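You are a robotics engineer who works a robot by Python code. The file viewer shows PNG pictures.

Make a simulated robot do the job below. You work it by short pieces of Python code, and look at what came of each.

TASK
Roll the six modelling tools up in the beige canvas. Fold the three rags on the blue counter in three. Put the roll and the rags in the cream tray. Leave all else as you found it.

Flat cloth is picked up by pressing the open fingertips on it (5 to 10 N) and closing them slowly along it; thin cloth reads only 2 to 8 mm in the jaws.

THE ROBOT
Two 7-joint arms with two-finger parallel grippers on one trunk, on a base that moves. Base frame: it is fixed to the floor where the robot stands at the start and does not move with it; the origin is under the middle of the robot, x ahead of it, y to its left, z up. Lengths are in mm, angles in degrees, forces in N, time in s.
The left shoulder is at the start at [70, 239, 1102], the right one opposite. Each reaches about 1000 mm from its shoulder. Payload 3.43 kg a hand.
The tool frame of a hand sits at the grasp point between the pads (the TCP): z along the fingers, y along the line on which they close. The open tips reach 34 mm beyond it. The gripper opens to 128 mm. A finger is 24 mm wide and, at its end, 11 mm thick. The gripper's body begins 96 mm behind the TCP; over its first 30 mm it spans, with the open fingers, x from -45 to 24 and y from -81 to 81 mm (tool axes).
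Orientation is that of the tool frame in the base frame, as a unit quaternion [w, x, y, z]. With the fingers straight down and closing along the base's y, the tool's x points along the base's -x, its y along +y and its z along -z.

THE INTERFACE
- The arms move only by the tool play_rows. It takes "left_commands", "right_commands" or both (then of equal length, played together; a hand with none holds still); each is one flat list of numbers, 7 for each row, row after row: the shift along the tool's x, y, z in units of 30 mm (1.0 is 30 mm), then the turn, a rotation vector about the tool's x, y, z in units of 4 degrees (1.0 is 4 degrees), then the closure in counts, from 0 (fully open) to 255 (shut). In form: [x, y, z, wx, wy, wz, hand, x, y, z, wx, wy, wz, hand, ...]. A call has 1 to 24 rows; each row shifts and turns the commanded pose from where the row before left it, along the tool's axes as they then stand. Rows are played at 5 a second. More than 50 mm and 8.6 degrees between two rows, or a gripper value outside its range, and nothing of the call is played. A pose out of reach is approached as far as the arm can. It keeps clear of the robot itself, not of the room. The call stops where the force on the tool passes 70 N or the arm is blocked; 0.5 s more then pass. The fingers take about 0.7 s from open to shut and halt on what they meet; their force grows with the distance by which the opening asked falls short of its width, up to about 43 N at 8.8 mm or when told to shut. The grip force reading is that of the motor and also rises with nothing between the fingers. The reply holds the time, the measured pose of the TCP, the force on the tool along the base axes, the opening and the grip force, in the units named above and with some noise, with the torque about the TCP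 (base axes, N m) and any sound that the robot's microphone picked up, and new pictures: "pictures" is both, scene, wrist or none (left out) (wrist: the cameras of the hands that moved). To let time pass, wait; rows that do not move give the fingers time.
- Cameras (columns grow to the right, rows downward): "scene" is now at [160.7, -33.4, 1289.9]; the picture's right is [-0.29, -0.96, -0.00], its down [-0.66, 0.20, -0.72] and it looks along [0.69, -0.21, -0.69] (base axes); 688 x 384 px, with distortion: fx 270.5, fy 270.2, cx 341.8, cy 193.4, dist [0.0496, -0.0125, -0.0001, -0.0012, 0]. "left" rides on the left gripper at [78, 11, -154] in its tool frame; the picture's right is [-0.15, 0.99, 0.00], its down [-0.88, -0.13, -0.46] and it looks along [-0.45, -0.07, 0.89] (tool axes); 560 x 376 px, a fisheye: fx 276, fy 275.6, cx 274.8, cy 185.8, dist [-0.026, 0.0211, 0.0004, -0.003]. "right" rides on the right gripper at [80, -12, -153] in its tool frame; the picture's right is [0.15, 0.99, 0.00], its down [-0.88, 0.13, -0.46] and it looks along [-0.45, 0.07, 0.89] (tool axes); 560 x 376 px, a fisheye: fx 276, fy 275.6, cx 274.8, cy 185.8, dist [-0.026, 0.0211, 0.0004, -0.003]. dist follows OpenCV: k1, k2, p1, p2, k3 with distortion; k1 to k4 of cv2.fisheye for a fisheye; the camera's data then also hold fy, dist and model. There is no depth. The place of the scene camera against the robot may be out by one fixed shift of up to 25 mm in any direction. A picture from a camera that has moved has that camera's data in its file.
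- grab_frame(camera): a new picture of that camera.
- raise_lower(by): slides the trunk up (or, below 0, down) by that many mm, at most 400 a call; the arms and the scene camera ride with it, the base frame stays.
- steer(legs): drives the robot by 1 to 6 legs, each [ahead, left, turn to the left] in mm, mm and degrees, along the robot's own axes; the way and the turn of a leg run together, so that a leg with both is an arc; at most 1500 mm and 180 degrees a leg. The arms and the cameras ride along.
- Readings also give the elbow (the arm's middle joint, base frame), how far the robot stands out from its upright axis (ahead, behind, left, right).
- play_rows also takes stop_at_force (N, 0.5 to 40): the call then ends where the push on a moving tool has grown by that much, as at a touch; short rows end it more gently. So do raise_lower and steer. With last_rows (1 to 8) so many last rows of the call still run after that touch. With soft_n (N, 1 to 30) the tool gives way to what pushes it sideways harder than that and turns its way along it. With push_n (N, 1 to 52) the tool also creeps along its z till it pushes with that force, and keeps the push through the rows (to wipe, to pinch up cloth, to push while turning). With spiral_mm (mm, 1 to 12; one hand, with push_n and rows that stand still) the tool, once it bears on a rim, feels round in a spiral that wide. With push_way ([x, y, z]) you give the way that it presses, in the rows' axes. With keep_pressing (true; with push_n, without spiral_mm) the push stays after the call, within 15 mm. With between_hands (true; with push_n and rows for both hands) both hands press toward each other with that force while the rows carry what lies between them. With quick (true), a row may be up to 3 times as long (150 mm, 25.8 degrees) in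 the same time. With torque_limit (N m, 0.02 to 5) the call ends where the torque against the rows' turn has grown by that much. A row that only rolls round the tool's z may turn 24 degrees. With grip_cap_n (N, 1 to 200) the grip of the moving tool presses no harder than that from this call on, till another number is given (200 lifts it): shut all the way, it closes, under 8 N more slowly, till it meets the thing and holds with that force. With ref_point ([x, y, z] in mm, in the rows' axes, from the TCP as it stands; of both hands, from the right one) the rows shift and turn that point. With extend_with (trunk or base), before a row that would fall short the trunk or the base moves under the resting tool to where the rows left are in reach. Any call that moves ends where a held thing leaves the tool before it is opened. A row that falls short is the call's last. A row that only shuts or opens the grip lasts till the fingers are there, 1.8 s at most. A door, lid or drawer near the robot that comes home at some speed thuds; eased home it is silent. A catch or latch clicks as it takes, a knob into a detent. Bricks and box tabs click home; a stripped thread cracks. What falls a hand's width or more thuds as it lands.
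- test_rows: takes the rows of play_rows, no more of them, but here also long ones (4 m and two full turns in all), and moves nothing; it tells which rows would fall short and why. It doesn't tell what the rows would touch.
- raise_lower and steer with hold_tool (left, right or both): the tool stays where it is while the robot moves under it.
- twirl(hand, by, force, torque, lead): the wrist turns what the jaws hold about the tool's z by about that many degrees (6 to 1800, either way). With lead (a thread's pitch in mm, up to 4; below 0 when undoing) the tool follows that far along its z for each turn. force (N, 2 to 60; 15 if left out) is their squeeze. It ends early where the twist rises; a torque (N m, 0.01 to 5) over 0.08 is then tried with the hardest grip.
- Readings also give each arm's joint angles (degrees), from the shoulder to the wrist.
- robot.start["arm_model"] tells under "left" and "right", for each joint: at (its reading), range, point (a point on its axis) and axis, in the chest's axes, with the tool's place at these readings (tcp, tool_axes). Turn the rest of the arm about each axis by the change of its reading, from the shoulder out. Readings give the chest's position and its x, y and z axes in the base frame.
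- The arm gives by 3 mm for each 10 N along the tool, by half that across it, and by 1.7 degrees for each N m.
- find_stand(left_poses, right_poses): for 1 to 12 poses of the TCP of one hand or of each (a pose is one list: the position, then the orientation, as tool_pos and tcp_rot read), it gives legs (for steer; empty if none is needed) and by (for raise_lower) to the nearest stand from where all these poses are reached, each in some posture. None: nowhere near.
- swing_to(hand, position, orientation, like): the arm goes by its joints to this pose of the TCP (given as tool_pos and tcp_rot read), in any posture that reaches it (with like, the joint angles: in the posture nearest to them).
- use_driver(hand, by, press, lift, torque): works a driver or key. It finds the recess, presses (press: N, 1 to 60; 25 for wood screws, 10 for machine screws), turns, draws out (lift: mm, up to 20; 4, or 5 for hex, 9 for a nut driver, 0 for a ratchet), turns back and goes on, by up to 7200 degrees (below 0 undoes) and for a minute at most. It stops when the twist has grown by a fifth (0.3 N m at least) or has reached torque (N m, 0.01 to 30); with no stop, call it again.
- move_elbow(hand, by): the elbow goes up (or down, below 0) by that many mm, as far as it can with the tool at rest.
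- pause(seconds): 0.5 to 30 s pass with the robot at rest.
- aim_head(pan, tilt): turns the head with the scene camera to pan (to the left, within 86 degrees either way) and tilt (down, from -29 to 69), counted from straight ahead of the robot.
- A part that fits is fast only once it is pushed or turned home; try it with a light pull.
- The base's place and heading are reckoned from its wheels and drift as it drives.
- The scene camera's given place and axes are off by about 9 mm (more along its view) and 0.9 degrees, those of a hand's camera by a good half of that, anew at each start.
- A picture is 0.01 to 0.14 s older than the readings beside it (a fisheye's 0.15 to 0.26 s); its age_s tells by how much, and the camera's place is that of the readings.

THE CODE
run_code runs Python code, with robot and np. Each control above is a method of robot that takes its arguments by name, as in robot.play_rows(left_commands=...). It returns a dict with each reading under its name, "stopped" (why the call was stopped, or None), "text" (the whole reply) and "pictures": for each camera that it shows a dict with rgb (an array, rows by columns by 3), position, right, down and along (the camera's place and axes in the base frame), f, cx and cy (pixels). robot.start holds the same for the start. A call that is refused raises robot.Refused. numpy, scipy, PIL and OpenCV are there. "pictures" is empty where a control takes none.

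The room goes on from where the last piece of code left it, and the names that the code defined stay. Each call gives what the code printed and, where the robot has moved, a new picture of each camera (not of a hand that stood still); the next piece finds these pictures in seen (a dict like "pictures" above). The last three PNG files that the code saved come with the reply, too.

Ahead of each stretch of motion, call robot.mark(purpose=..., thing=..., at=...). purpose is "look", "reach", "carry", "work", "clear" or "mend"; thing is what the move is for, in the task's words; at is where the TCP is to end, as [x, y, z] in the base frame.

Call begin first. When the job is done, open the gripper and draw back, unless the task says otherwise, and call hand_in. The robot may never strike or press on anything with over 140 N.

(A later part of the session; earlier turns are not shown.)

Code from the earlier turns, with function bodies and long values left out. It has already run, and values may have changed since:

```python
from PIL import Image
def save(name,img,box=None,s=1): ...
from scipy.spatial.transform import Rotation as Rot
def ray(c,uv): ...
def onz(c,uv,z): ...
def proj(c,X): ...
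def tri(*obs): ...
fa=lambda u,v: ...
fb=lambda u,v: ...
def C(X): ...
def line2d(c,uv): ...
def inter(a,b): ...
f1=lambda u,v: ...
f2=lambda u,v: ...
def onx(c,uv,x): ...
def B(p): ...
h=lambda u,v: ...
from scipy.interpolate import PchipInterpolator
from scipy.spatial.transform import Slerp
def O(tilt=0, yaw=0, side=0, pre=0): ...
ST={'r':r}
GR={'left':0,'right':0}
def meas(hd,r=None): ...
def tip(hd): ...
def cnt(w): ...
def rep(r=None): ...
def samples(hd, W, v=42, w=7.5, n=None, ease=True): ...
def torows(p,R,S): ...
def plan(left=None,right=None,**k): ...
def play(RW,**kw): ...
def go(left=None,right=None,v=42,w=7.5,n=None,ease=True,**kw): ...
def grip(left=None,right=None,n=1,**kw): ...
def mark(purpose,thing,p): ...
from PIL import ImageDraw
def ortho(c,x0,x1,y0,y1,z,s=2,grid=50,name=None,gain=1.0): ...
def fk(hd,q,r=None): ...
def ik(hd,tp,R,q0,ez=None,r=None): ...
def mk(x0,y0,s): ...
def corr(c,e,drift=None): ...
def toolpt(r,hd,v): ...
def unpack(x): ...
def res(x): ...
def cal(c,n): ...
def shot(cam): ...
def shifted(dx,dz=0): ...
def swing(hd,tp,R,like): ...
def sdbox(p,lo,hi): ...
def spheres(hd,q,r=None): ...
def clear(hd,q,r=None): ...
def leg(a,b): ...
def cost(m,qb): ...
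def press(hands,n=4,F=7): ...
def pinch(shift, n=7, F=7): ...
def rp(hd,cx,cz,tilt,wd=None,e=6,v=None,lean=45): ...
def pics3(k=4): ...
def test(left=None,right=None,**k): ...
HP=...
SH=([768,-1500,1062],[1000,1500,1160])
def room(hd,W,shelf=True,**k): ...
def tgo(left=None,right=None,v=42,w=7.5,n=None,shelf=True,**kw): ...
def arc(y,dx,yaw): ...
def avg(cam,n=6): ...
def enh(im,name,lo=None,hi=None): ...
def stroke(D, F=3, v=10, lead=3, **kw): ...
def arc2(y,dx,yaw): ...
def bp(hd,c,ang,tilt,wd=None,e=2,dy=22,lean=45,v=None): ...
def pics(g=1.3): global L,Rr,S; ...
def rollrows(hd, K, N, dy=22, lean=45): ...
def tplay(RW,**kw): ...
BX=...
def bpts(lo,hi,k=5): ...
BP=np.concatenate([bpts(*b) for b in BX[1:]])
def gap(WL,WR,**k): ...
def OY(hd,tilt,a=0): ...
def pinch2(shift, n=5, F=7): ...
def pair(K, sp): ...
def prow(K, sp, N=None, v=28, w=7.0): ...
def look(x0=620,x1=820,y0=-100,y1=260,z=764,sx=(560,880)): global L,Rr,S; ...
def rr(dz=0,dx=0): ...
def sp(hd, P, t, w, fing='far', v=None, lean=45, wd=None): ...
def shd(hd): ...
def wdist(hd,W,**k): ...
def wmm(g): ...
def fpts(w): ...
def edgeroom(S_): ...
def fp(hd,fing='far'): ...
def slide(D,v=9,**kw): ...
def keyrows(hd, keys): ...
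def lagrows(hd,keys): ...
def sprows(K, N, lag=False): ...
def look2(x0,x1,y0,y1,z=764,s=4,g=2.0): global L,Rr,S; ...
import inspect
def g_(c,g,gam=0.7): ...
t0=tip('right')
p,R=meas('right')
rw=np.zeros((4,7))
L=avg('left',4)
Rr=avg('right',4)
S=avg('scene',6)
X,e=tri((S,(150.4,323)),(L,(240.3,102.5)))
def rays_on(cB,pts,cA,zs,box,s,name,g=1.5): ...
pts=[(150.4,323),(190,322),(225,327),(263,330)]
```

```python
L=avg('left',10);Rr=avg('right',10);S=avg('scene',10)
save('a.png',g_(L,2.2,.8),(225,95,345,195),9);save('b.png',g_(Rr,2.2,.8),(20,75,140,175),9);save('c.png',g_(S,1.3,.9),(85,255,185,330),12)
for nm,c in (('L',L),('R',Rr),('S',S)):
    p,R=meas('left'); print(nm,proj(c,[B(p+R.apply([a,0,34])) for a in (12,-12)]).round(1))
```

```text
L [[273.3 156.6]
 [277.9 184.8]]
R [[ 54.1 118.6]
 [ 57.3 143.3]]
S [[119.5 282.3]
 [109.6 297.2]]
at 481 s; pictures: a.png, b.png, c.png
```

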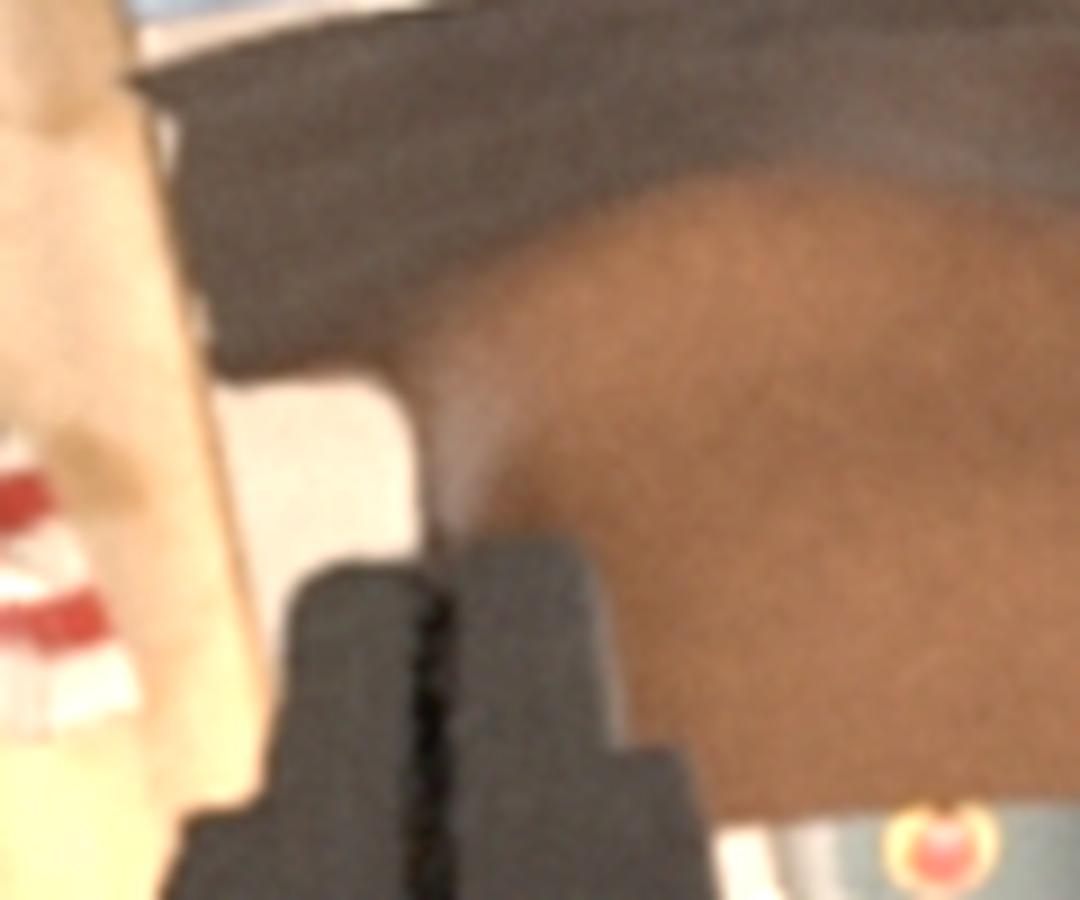

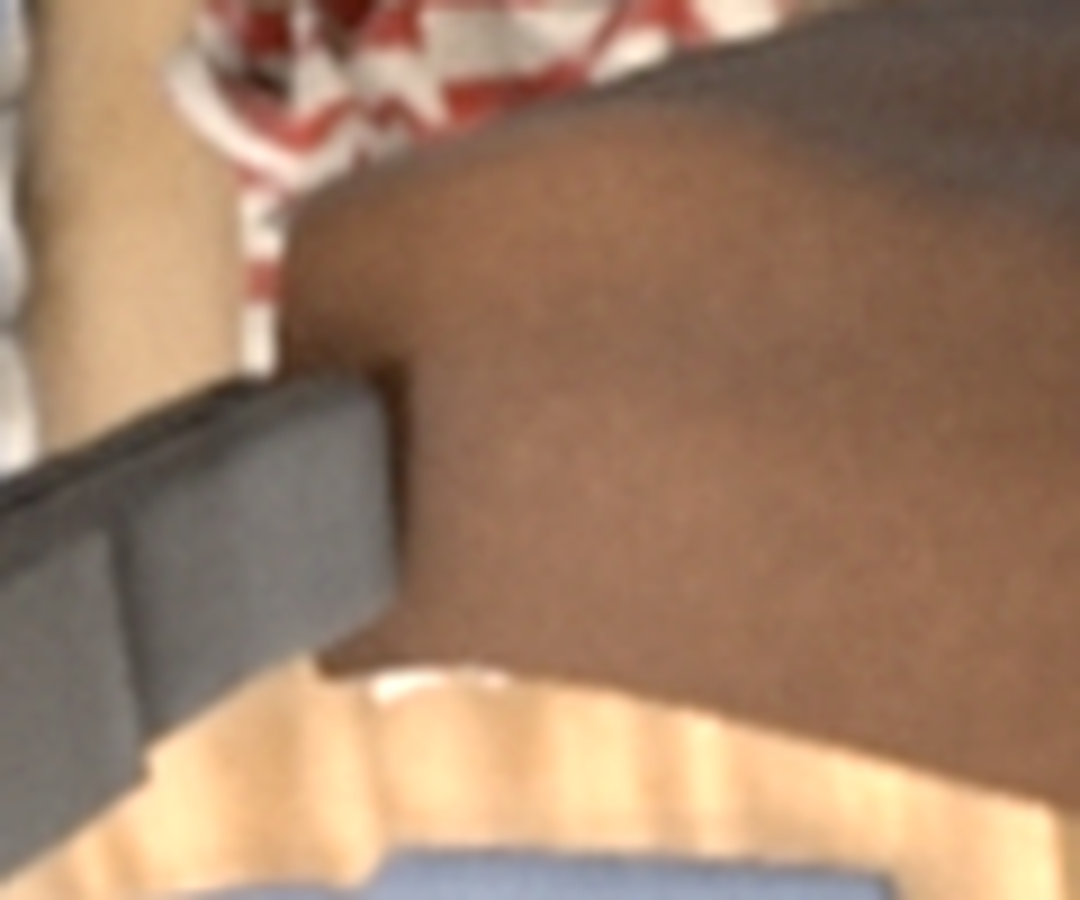

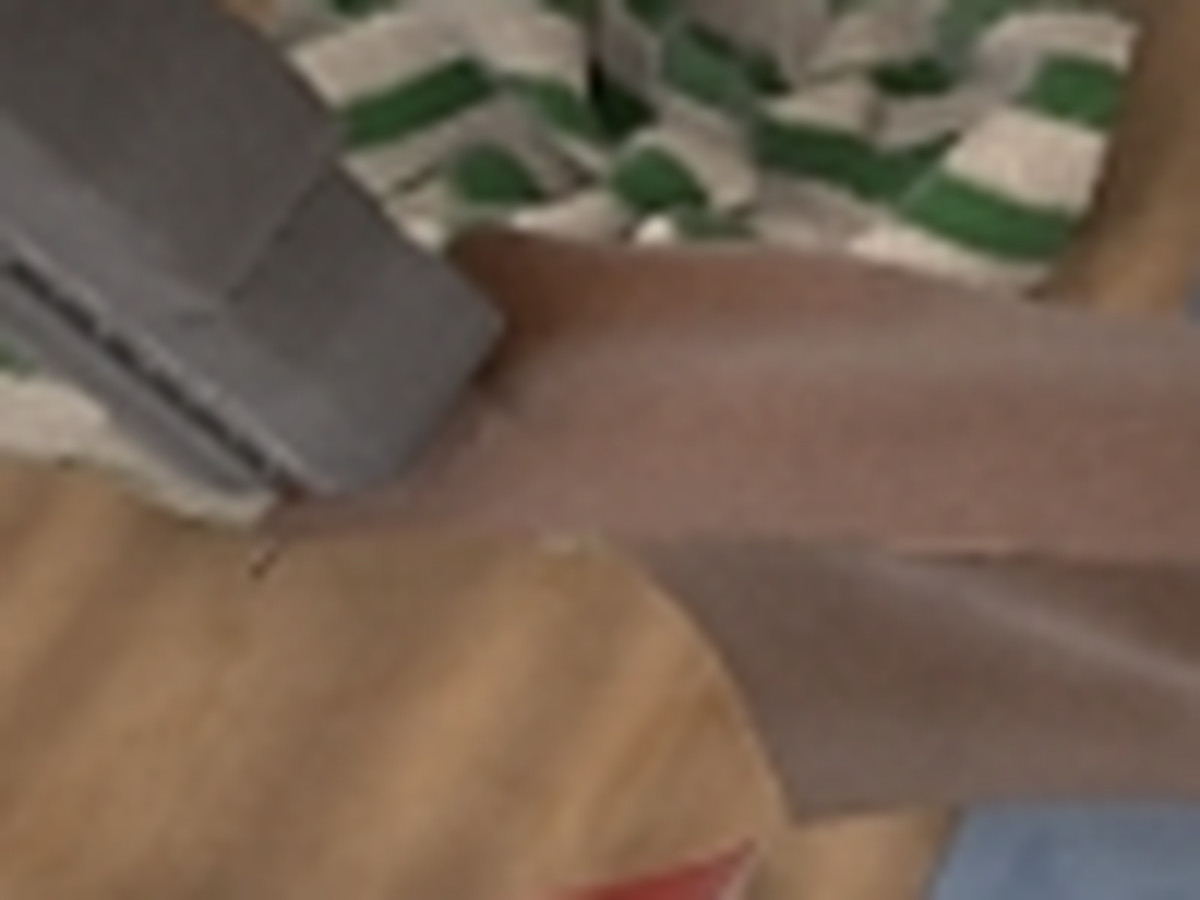

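```python
def duo(K,N=None,v=28,w=7.0,shelf=True):
    # K: (left tip,right tip,tilt or (RL,RR)[,speed[,opening]]) with one common timing
    H=('left','right'); ps={};Rs={};gs={}
    for hd in H:
        p,R=meas(hd); ps[hd]=[p+R.apply([0,0,34])]; Rs[hd]=[R]; gs[hd]=[GR[hd]]
    T=[0]
    for k in K:
        dt=.3
        for i,hd in enumerate(H):
            ps[hd].append(np.array(k[i],float)); Rs[hd].append(k[2][i] if isinstance(k[2],tuple) else OY(hd,k[2]))
            gs[hd].append(cnt(k[4]) if len(k)>4 and k[4] is not None else gs[hd][-1])
            dt=max(dt,np.linalg.norm(ps[hd][-1]-ps[hd][-2])/(k[3] if len(k)>3 and k[3] else v),np.degrees((Rs[hd][-1]*Rs[hd][-2].inv()).magnitude())/w)
        T.append(T[-1]+dt)
    T=np.array(T); N=N or int(np.ceil(T[-1]+1)); u=np.ones(N); u[0]=.55;u[-1]=.45; t=np.clip(np.cumsum(u)/u.sum()*T[-1],0,T[-1]); RW={}; OUT={}
    for hd in H:
        f=PchipInterpolator(T,np.array(ps[hd])); sl=Slerp(T,Rot.concatenate(Rs[hd]))
        out=[(f(x)-sl(x).apply([0,0,34]),sl(x),float(np.interp(x,T,gs[hd]))) for x in t]; OUT[hd]=out
        m=min(min(sdbox(p+R.apply([0,0,-236]),*SH)-72,sdbox(p+R.apply(HP),*SH).min()) for p,R,g in out)
        print(hd,'shelf',round(m),'edge',edgeroom(out),'wrist dist',round(min(np.linalg.norm(p+R.apply([0,0,-236])-shd(hd)) for p,R,g in out))); assert m>-1 or not shelf
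        RW[hd]=torows(*meas(hd),out)
    g_min=min(min(sdbox(Q.inv().apply(p+R.apply(BP)-q),*b).min() for b in BX[1:]) for (p,R,_),(q,Q,_) in zip(OUT['left'],OUT['right']))
    d=[np.linalg.norm(p+R.apply([0,0,34])-q-Q.apply([0,0,34])) for (p,R,_),(q,Q,_) in zip(OUT['left'],OUT['right'])]
    print(N,'rows; gap',round(g_min),'spacing',round(min(d)),round(max(d)))
    return RW
def pair(x,yc,z,s=200,dx=0,dz=0):
    dy=np.sqrt(s*s-dx*dx-dz*dz); return (x-dx/2,yc+dy/2,z-dz/2),(x+dx/2,yc-dy/2,z+dz/2)
K=[(*pair(550,322,962,201,6,22),-2,22),(*pair(600,322,920,200,14,24),7,24),(*pair(690,324,858,200,24,20),21,24),(*pair(805,326,808,200,32,14),36,22)]
RW=duo(K)
t=robot.test_rows(**{hd+'_commands':[float(x) for x in rw[:24].ravel()] for hd,rw in RW.items()}); print(t['text'][:600])
```

```text
left shelf 35 edge (np.float64(33.5), 116) wrist dist 329
right shelf 4 edge (np.float64(47.5), 130) wrist dist 500
17 rows; gap 35 spacing 200 204
every row is in reach
at 481 s; pictures: scene
```

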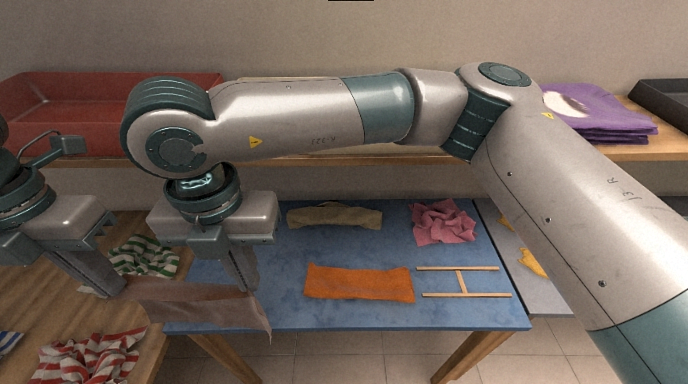

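```python
print(SH,HP.round(0).tolist())
def clr(tp,R):
    p=np.array(tp,float)-R.apply([0,0,34]); return round(sdbox(p+R.apply([0,0,-236]),*SH)-72),round(sdbox(p+R.apply(HP),*SH).min())
for tp,t in [((607,222,932),7),((702,224,868),21),((702,224,860),25),((760,224,835),30),((821,226,815),36),((821,226,812),38),((821,226,805),38),((821,226,812),42)]:
    print(tp,t,clr(tp,OY('right',t)))
```

```text
([768, -1500, 1062], [1000, 1500, 1160]) [[-45.0, -81.0, -96.0], [-45.0, -81.0, -156.0], [-45.0, 81.0, -96.0], [-45.0, 81.0, -156.0], [24.0, -81.0, -96.0], [24.0, -81.0, -156.0], [24.0, 81.0, -96.0], [24.0, 81.0, -156.0], [103.0, -35.0, -135.0], [103.0, -35.0, -180.0], [103.0, 35.0, -135.0], [103.0, 35.0, -180.0], [-90.0, -22.0, -125.0], [-90.0, -22.0, -170.0], [-90.0, 22.0, -125.0], [-90.0, 22.0, -170.0]]
(607, 222, 932) 7 (126, 79)
(702, 224, 868) 21 (91, 30)
(702, 224, 860) 25 (108, 44)
(760, 224, 835) 30 (71, 26)
(821, 226, 815) 36 (37, 13)
(821, 226, 812) 38 (47, 18)
(821, 226, 805) 38 (50, 25)
(821, 226, 812) 42 (65, 26)
at 481 s; pictures: none, as the robot has not moved
```

```python
K=[(*pair(545,320,944,201,6,22),-5,22),(*pair(600,320,912,200,14,24),8,22),(*pair(690,322,853,200,24,20),25,24),(*pair(750,324,822,200,28,16),33,24),(*pair(808,325,803,200,32,12),39,22)]
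RW=duo(K)
mark('work','brown rag',(808,325,803))
tplay(RW); rep()
L=avg('left',3);Rr=avg('right',3);S=avg('scene',4)
enh(ortho(L,620,880,160,500,763,s=3,grid=20,gain=1.5),'a.png');enh(ortho(Rr,620,880,160,500,763,s=3,grid=20,gain=1.5),'b.png');enh(ortho(S,560,880,140,500,763,s=3,grid=20),'c.png')
```

```text
left shelf 46 edge (np.float64(29.1), 103) wrist dist 331
right shelf 19 edge (np.float64(41.1), 115) wrist dist 500
18 rows; gap 35 spacing 200 204
t 485.1 stopped: None
  left tip [791.4 424.3 797.2] z [ 0.63 -0.   -0.78] y [-0. -1. -0.] F [-0.3 -0.6 -0.4] open 2.0 gf 43.6 elb [ 412.  685. 1070.] q [51, 64, -74, 122, -151, 63, 68]
  right tip [824.7 224.8 809. ] z [ 0.63 -0.   -0.78] y [ 0.01 -1.    0.01] F [-0.6  3.6  0.6] open 2.0 gf 43.0 elb [ 660.  -92. 1144.] q [84, -6, -111, 90, -136, 79, 108]
  >> ["left joints allow a turn about the tool's z of: [280.0, -170.0]", "right joints allow a turn about the tool's z of: [90.0, -150.0]"]
at 485 s; pictures: scene, right, left, a.png, b.png, c.png
```

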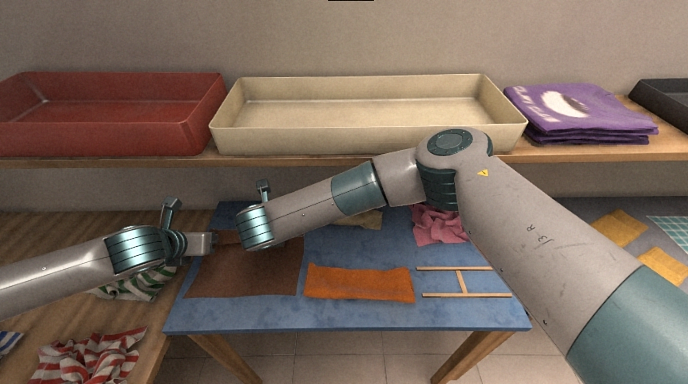

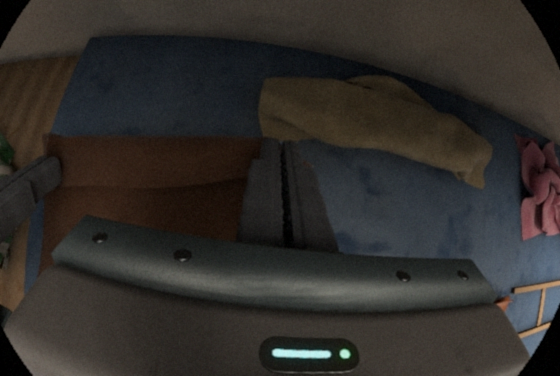

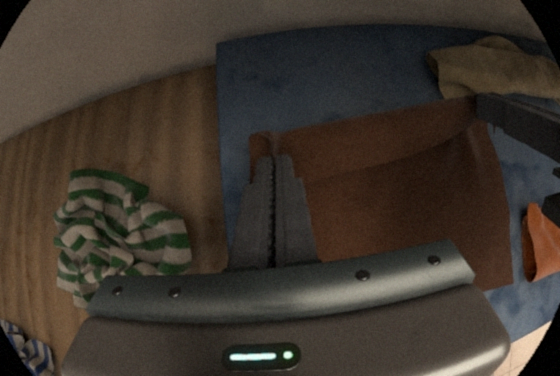

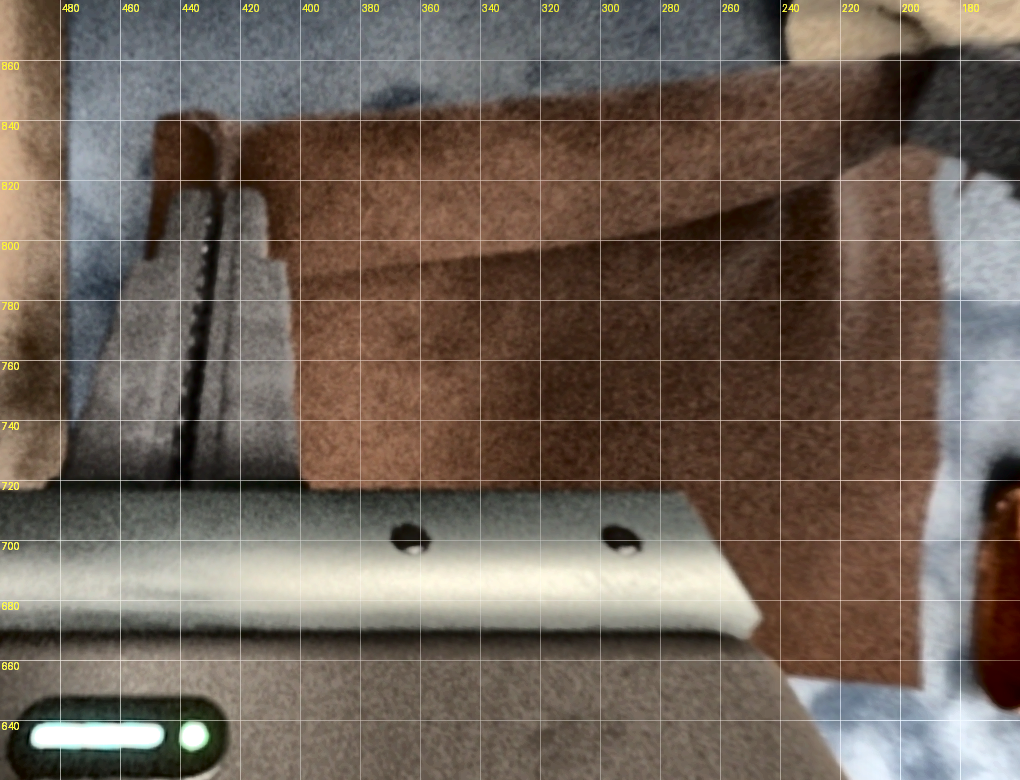

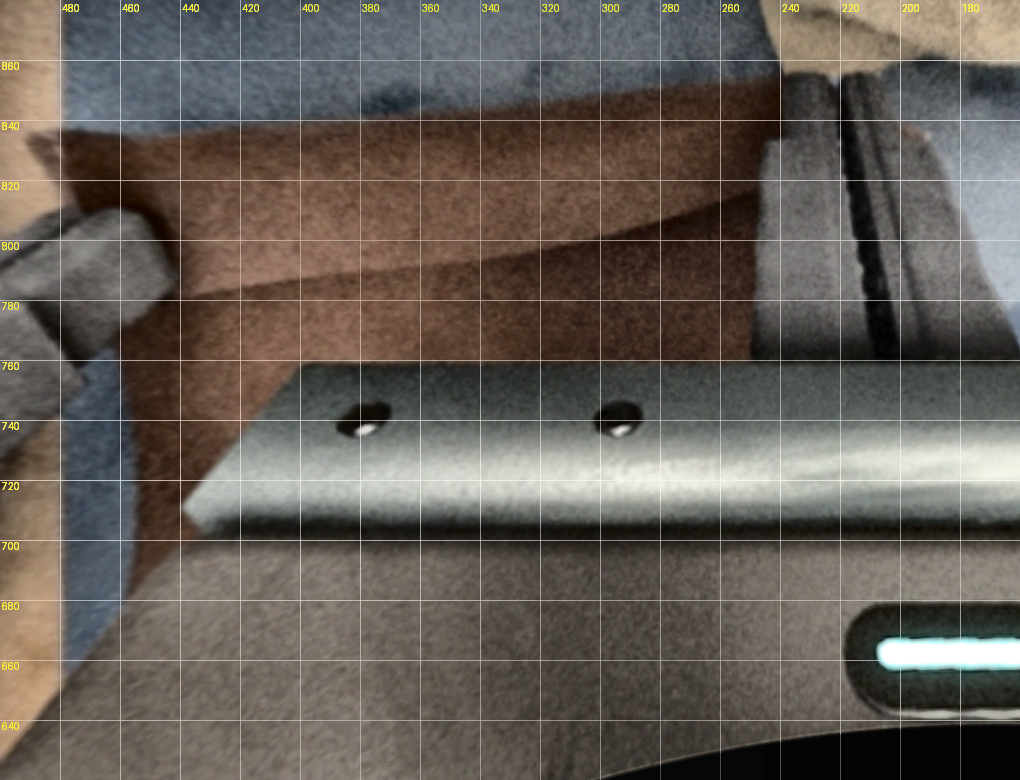

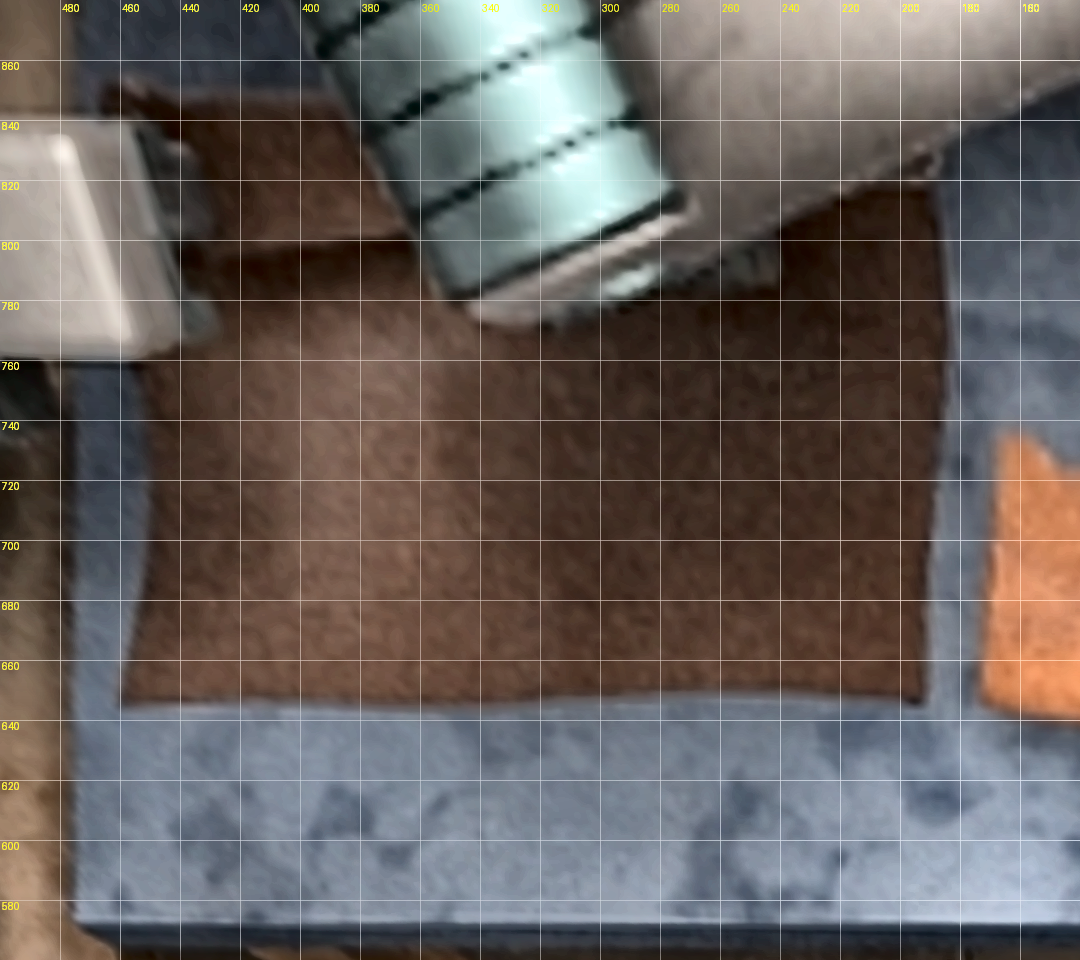

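```python
K=[((823,424,798),(856,226,811),44,14),((806,425,792),(820,225,798),37,16),((784,425,775),(779,224,775),28,14)]
RW=duo(K)
mark('work','brown rag',(781,325,775))
tplay(RW); rep()
L=avg('left',3);Rr=avg('right',3);S=avg('scene',4)
enh(ortho(L,640,880,160,500,765,s=3,grid=20,gain=1.5),'a.png');enh(ortho(Rr,640,880,160,500,765,s=3,grid=20,gain=1.5),'b.png');enh(ortho(S,600,880,140,500,763,s=3,grid=20),'c.png')
```

```text
left shelf 38 edge (np.float64(8.8), 89) wrist dist 448
right shelf 22 edge (np.float64(8.8), 102) wrist dist 594
10 rows; gap 36 spacing 201 202
t 487.7 stopped: None
  left tip [784.3 426.9 774.9] z [ 0.47  0.01 -0.88] y [ 0.01 -1.   -0.01] F [-0.2 -0.3  0.1] open 2.0 gf 42.6 elb [ 436.  674. 1073.] q [55, 61, -75, 116, -137, 68, 61]
  right tip [779.7 224.3 775.4] z [ 0.47 -0.   -0.88] y [-0. -1. -0.] F [0.9 2.1 1.4] open 2.0 gf 42.5 elb [ 658.  -98. 1126.] q [81, -5, -109, 90, -128, 77, 105]
  >> ["left joints allow a turn about the tool's z of: [260.0, -170.0]", "right joints allow a turn about the tool's z of: [100.0, -220.0]"]
at 488 s; pictures: scene, right, left, a.png, b.png, c.png
```

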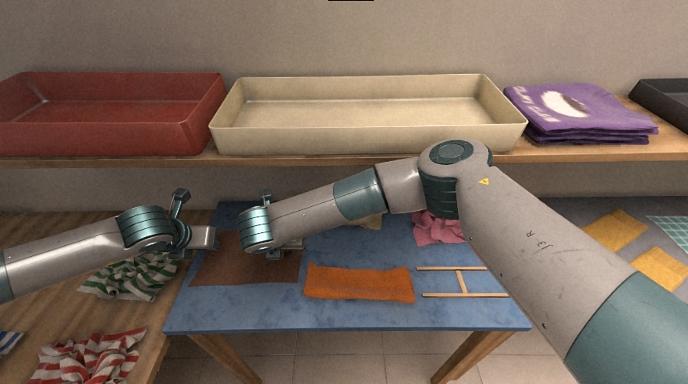

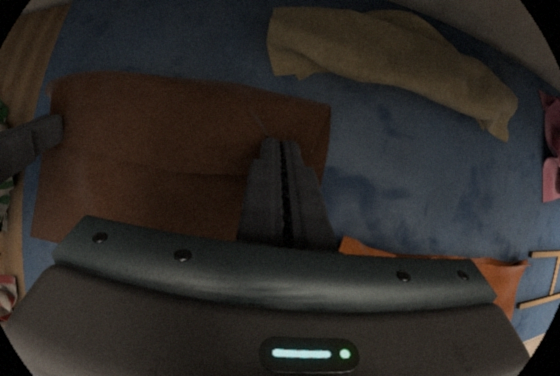

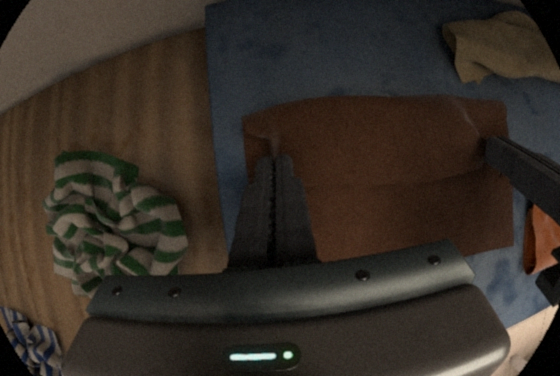

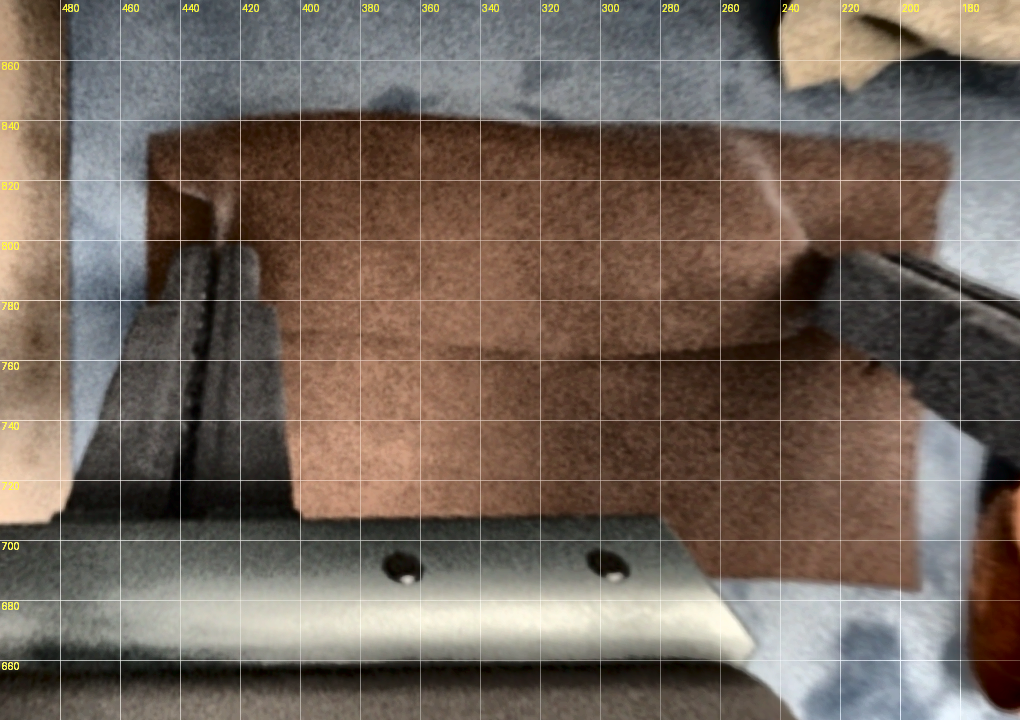

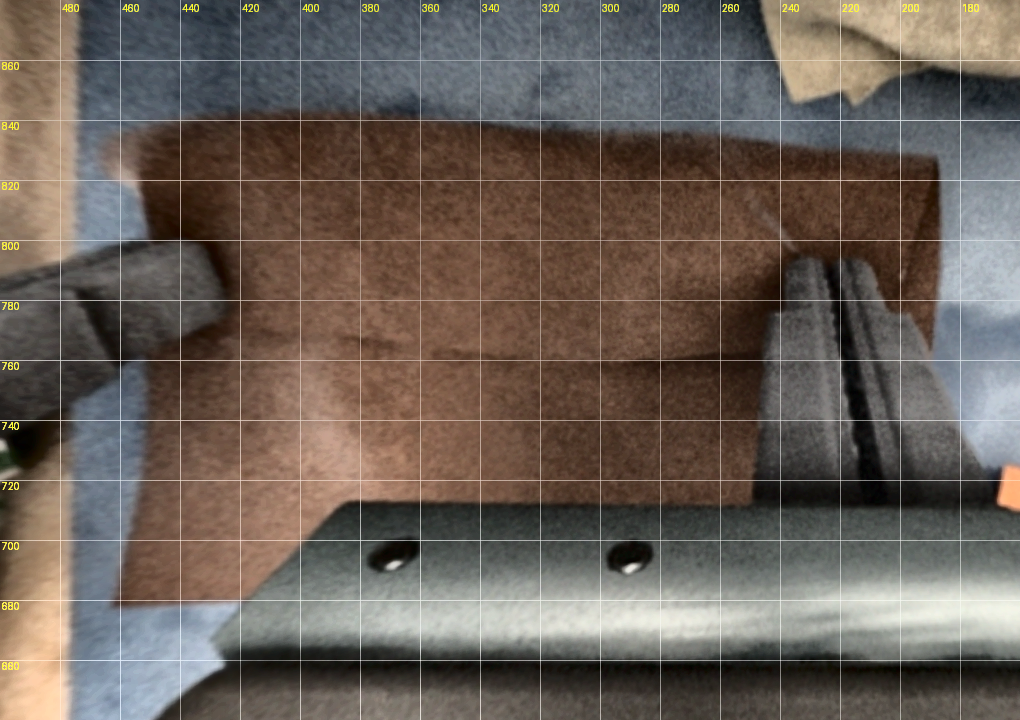

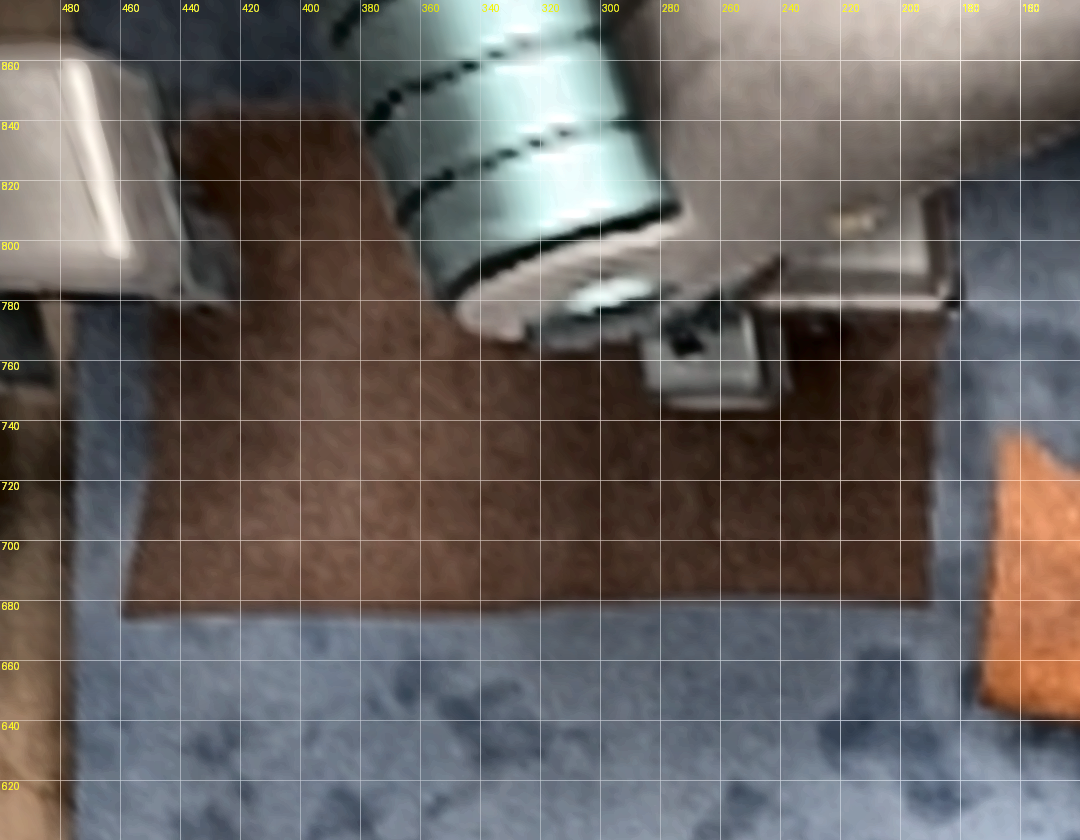

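```python
def unpinch(dx=(0,0),z=767.6,out=13,up=(-14,0,26)):
    RW={}
    for i,hd in enumerate(('left','right')):
        s=1 if hd=='left' else -1; p,R=meas(hd); t0=p+R.apply([0,0,34]); a=np.array([t0[0]+dx[i],t0[1],z]); o=np.array([0,s*out,0]); u=np.array(up,float)
        keys=[((t0+a)/2+[0,0,-1],R,0),(a,R,0),(a+o*.25,R,9),(a+o*.5,R,15),(a+o*.75,R,22),(a+o,R,28),(a+o+u*.35*[0.3,1,1],R,28),(a+o+u,R,28)]
        rw=lagrows(hd,keys); rw[:3,6]=255; RW[hd]=rw
    return RW
RW=unpinch(dx=(-2,0))
mark('clear','brown rag',(768,325,794))
tplay(RW); rep()
L=avg('left',3);Rr=avg('right',3);S=avg('scene',4)
enh(ortho(L,640,880,160,500,765,s=3,grid=20,gain=1.5),'a.png');enh(ortho(Rr,640,880,160,500,765,s=3,grid=20,gain=1.5),'b.png');enh(ortho(S,600,880,140,720,763,s=2,grid=20),'c.png')
```

```text
left edge room (np.float64(1.3), 100)
right edge room (np.float64(1.4), 100)
t 490.1 stopped: None
  left tip [768.5 440.1 793.2] z [ 0.47  0.01 -0.88] y [ 0.01 -1.   -0.01] F [-0.3  1.5 -0.8] open 28.1 gf 0.1 elb [ 418.  688. 1086.] q [55, 65, -74, 120, -135, 68, 61]
  right tip [765.6 210.6 793.1] z [ 0.47 -0.   -0.88] y [-0. -1. -0.] F [0.8 1.4 1. ] open 27.7 gf 0.2 elb [ 662. -112. 1136.] q [83, -3, -108, 95, -127, 80, 107]
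  >> ["left joints allow a turn about the tool's z of: [260.0, -170.0]", "right joints allow a turn about the tool's z of: [100.0, -220.0]"]
at 490 s; pictures: scene, right, left, a.png, b.png, c.png
```

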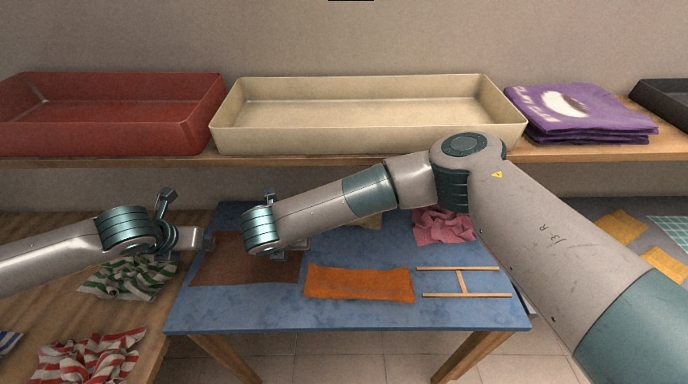

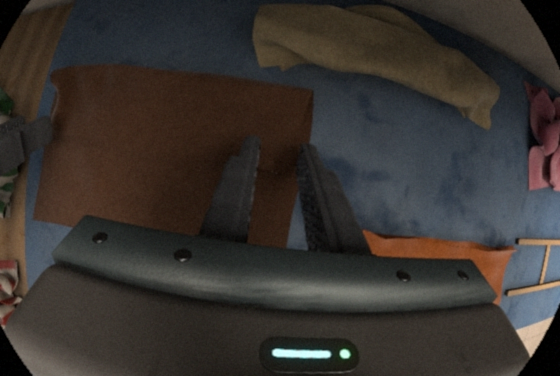

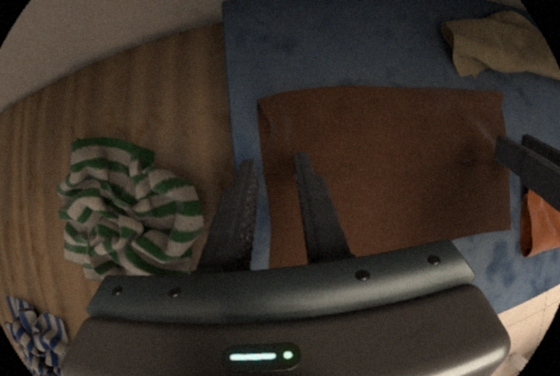

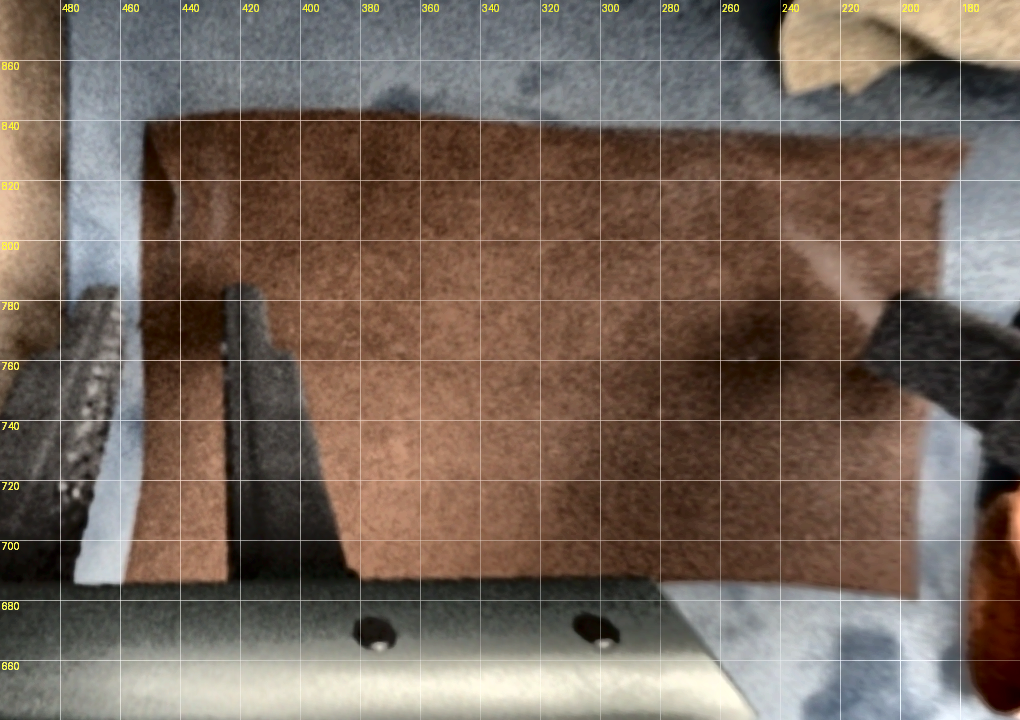

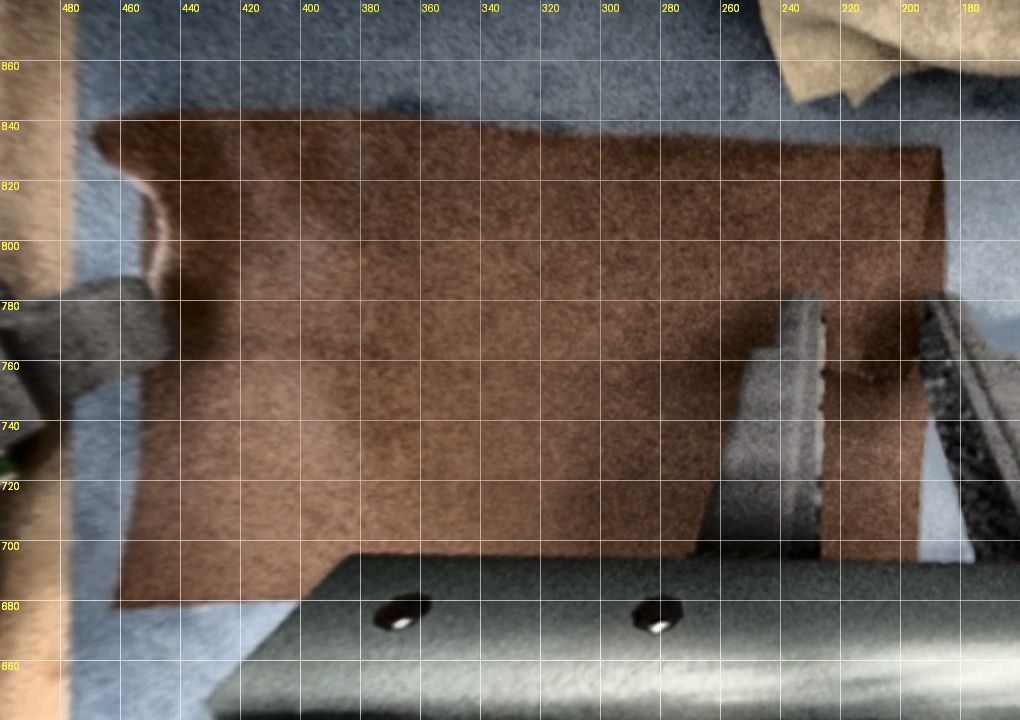

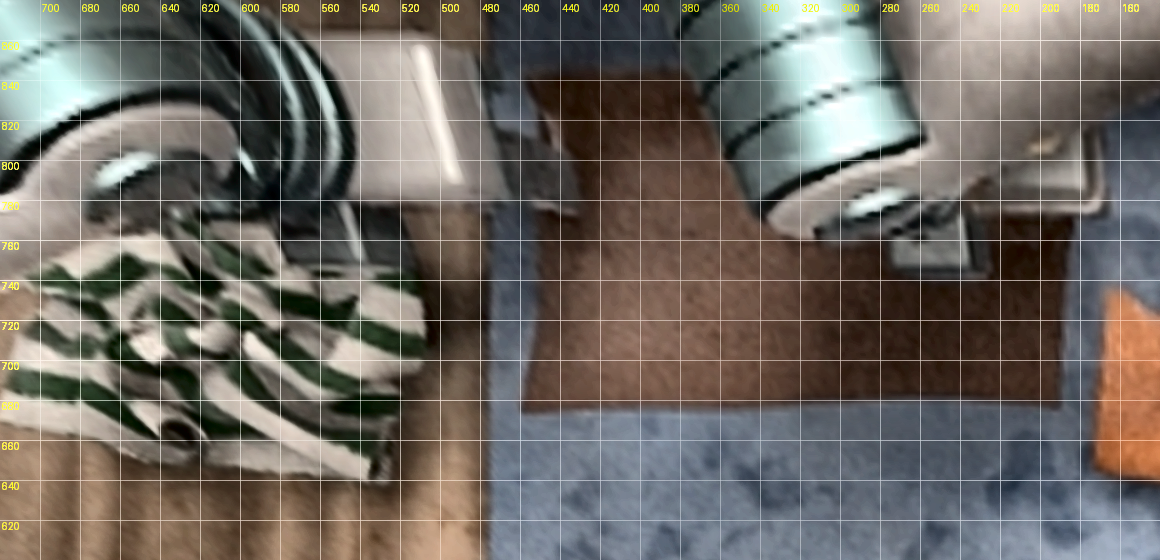

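```python
LN=38
WL=[((735,440,805),Slerp([0,1],Rot.concatenate([meas('left')[1],sp('left',(685,437,785),0,28,'near',lean=LN)[1]]))(.4),28),sp('left',(685,437,782),0,28,'near',lean=LN)]
WR=[((733,212,805),Slerp([0,1],Rot.concatenate([meas('right')[1],sp('right',(685,219,785),0,28,'near',lean=LN)[1]]))(.4),28),sp('right',(685,219,782),0,28,'near',lean=LN)]
print(room('left',WL),room('right',WR),gap(WL,WR),wdist('left',WL),test(WL,WR))
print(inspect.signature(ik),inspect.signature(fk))
```

```text
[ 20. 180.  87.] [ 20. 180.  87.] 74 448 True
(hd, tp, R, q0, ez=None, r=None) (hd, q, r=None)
at 490 s; pictures: scene
```

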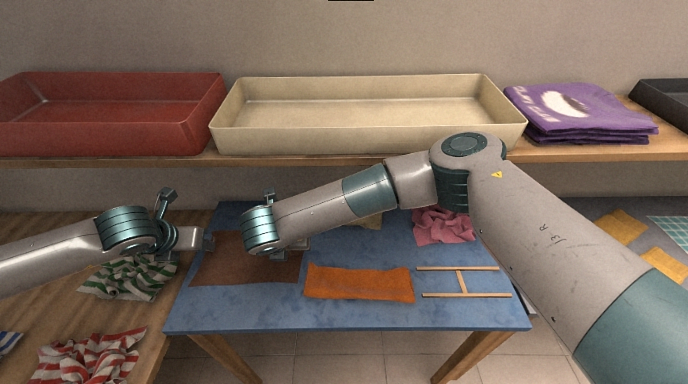

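```python
mark('reach','brown rag',(699,328,790))
tgo(WL,WR,w=8.2)
ST['r']=robot.raise_lower(by=-130,hold_tool='both'); rep()
L=avg('left',3);Rr=avg('right',3);S=avg('scene',4)
enh(ortho(L,640,880,160,500,763,s=3,grid=20,gain=1.5),'a.png');enh(ortho(Rr,640,880,160,500,763,s=3,grid=20,gain=1.5),'b.png')
print(shd('left'),shd('right'))
```

```text
t 496.5 stopped: None
  left tip [698.4 428.8 789.6] z [-0.   -0.62 -0.79] y [-1.   -0.    0.01] F [0.3 1.3 0.1] open 28.1 gf 0.1 elb [ 381.  716. 1022.] q [67, 74, -72, 102, -62, 72, -69]
  right tip [699.1 228.1 789.4] z [ 0.    0.62 -0.79] y [ 1. -0.  0.] F [0.3 1.5 0.6] open 27.7 gf 0.1 elb [ 613. -121. 1279.] q [123, -4, -146, 107, -120, -11, 51]
[ 239.15409614  317.11838827 1069.21892516] [ 239.41401329 -161.6765091  1070.97715755]
at 497 s; pictures: scene, right, left, a.png, b.png
```

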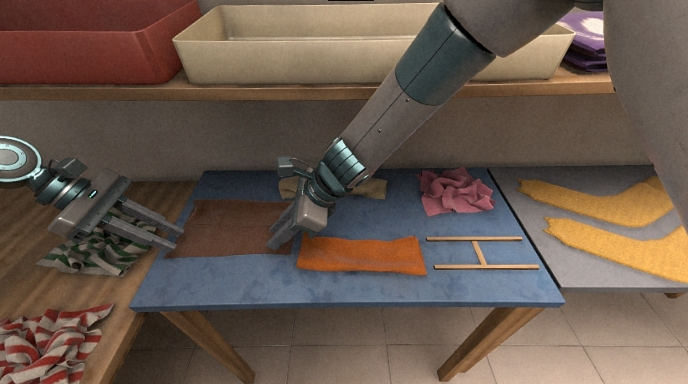

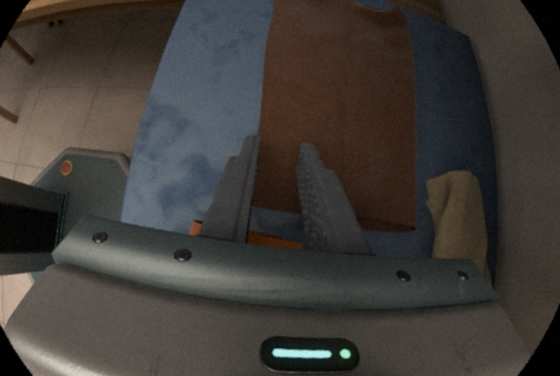

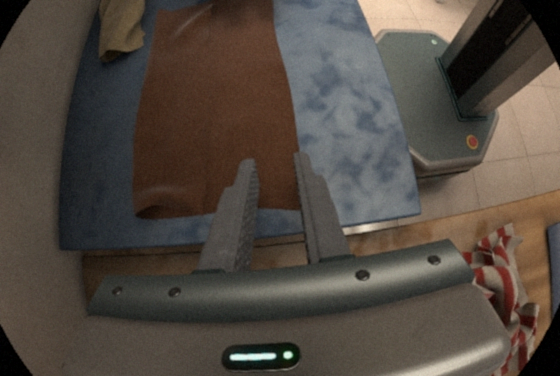

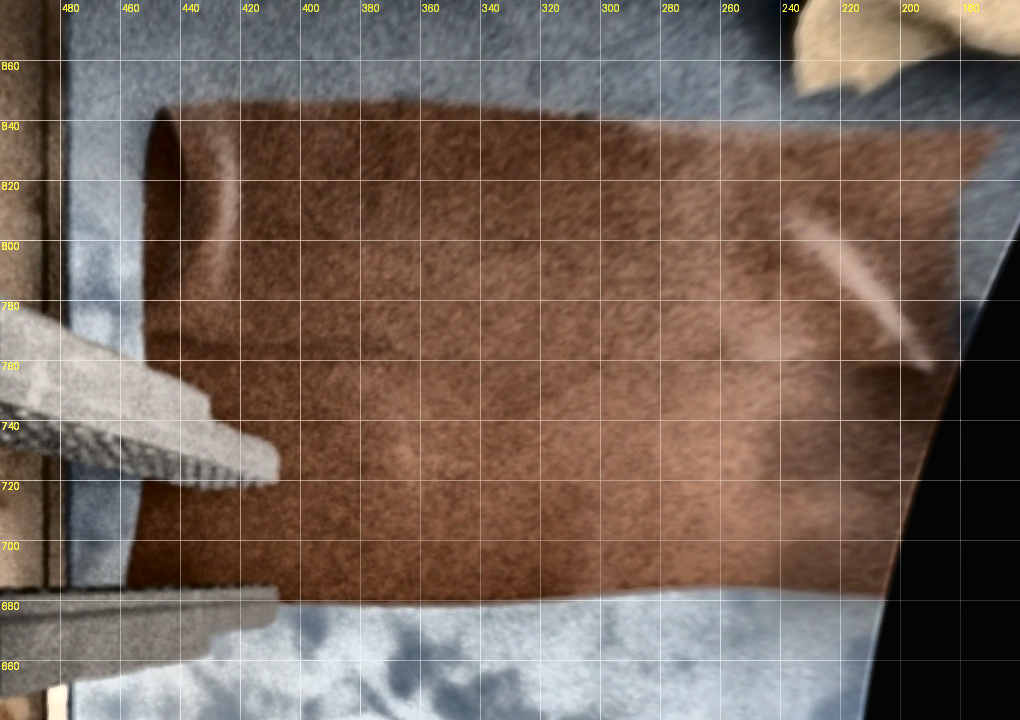

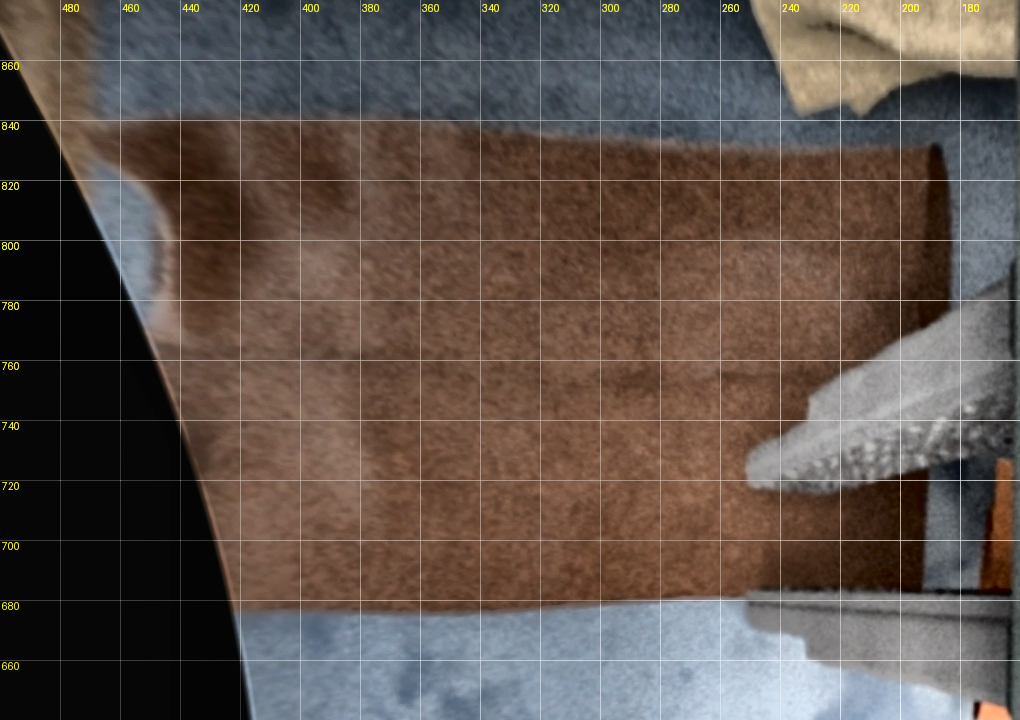

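```python
mark('reach','brown rag',(700,328,770))
ST['r']=robot.move_elbow(hand='right',by=-310); rep()
```

```text
t 497.7 stopped: None
  left tip [698.4 428.8 789. ] z [-0.   -0.62 -0.79] y [-1.   -0.    0.01] F [-0.   1.6  0.1] open 28.1 gf 0.0 elb [ 382.  716. 1021.] q [67, 74, -72, 102, -62, 72, -69]
  right tip [699.2 228.  789.1] z [ 0.    0.62 -0.79] y [ 1. -0.  0.] F [0.6 1.6 0.8] open 27.7 gf 0.2 elb [ 621. -143. 1265.] q [121, 0, -142, 107, -143, -7, 72]
  >> ['right hand out of reach, approached as far as the arm can: row 1']
at 498 s; pictures: scene
```

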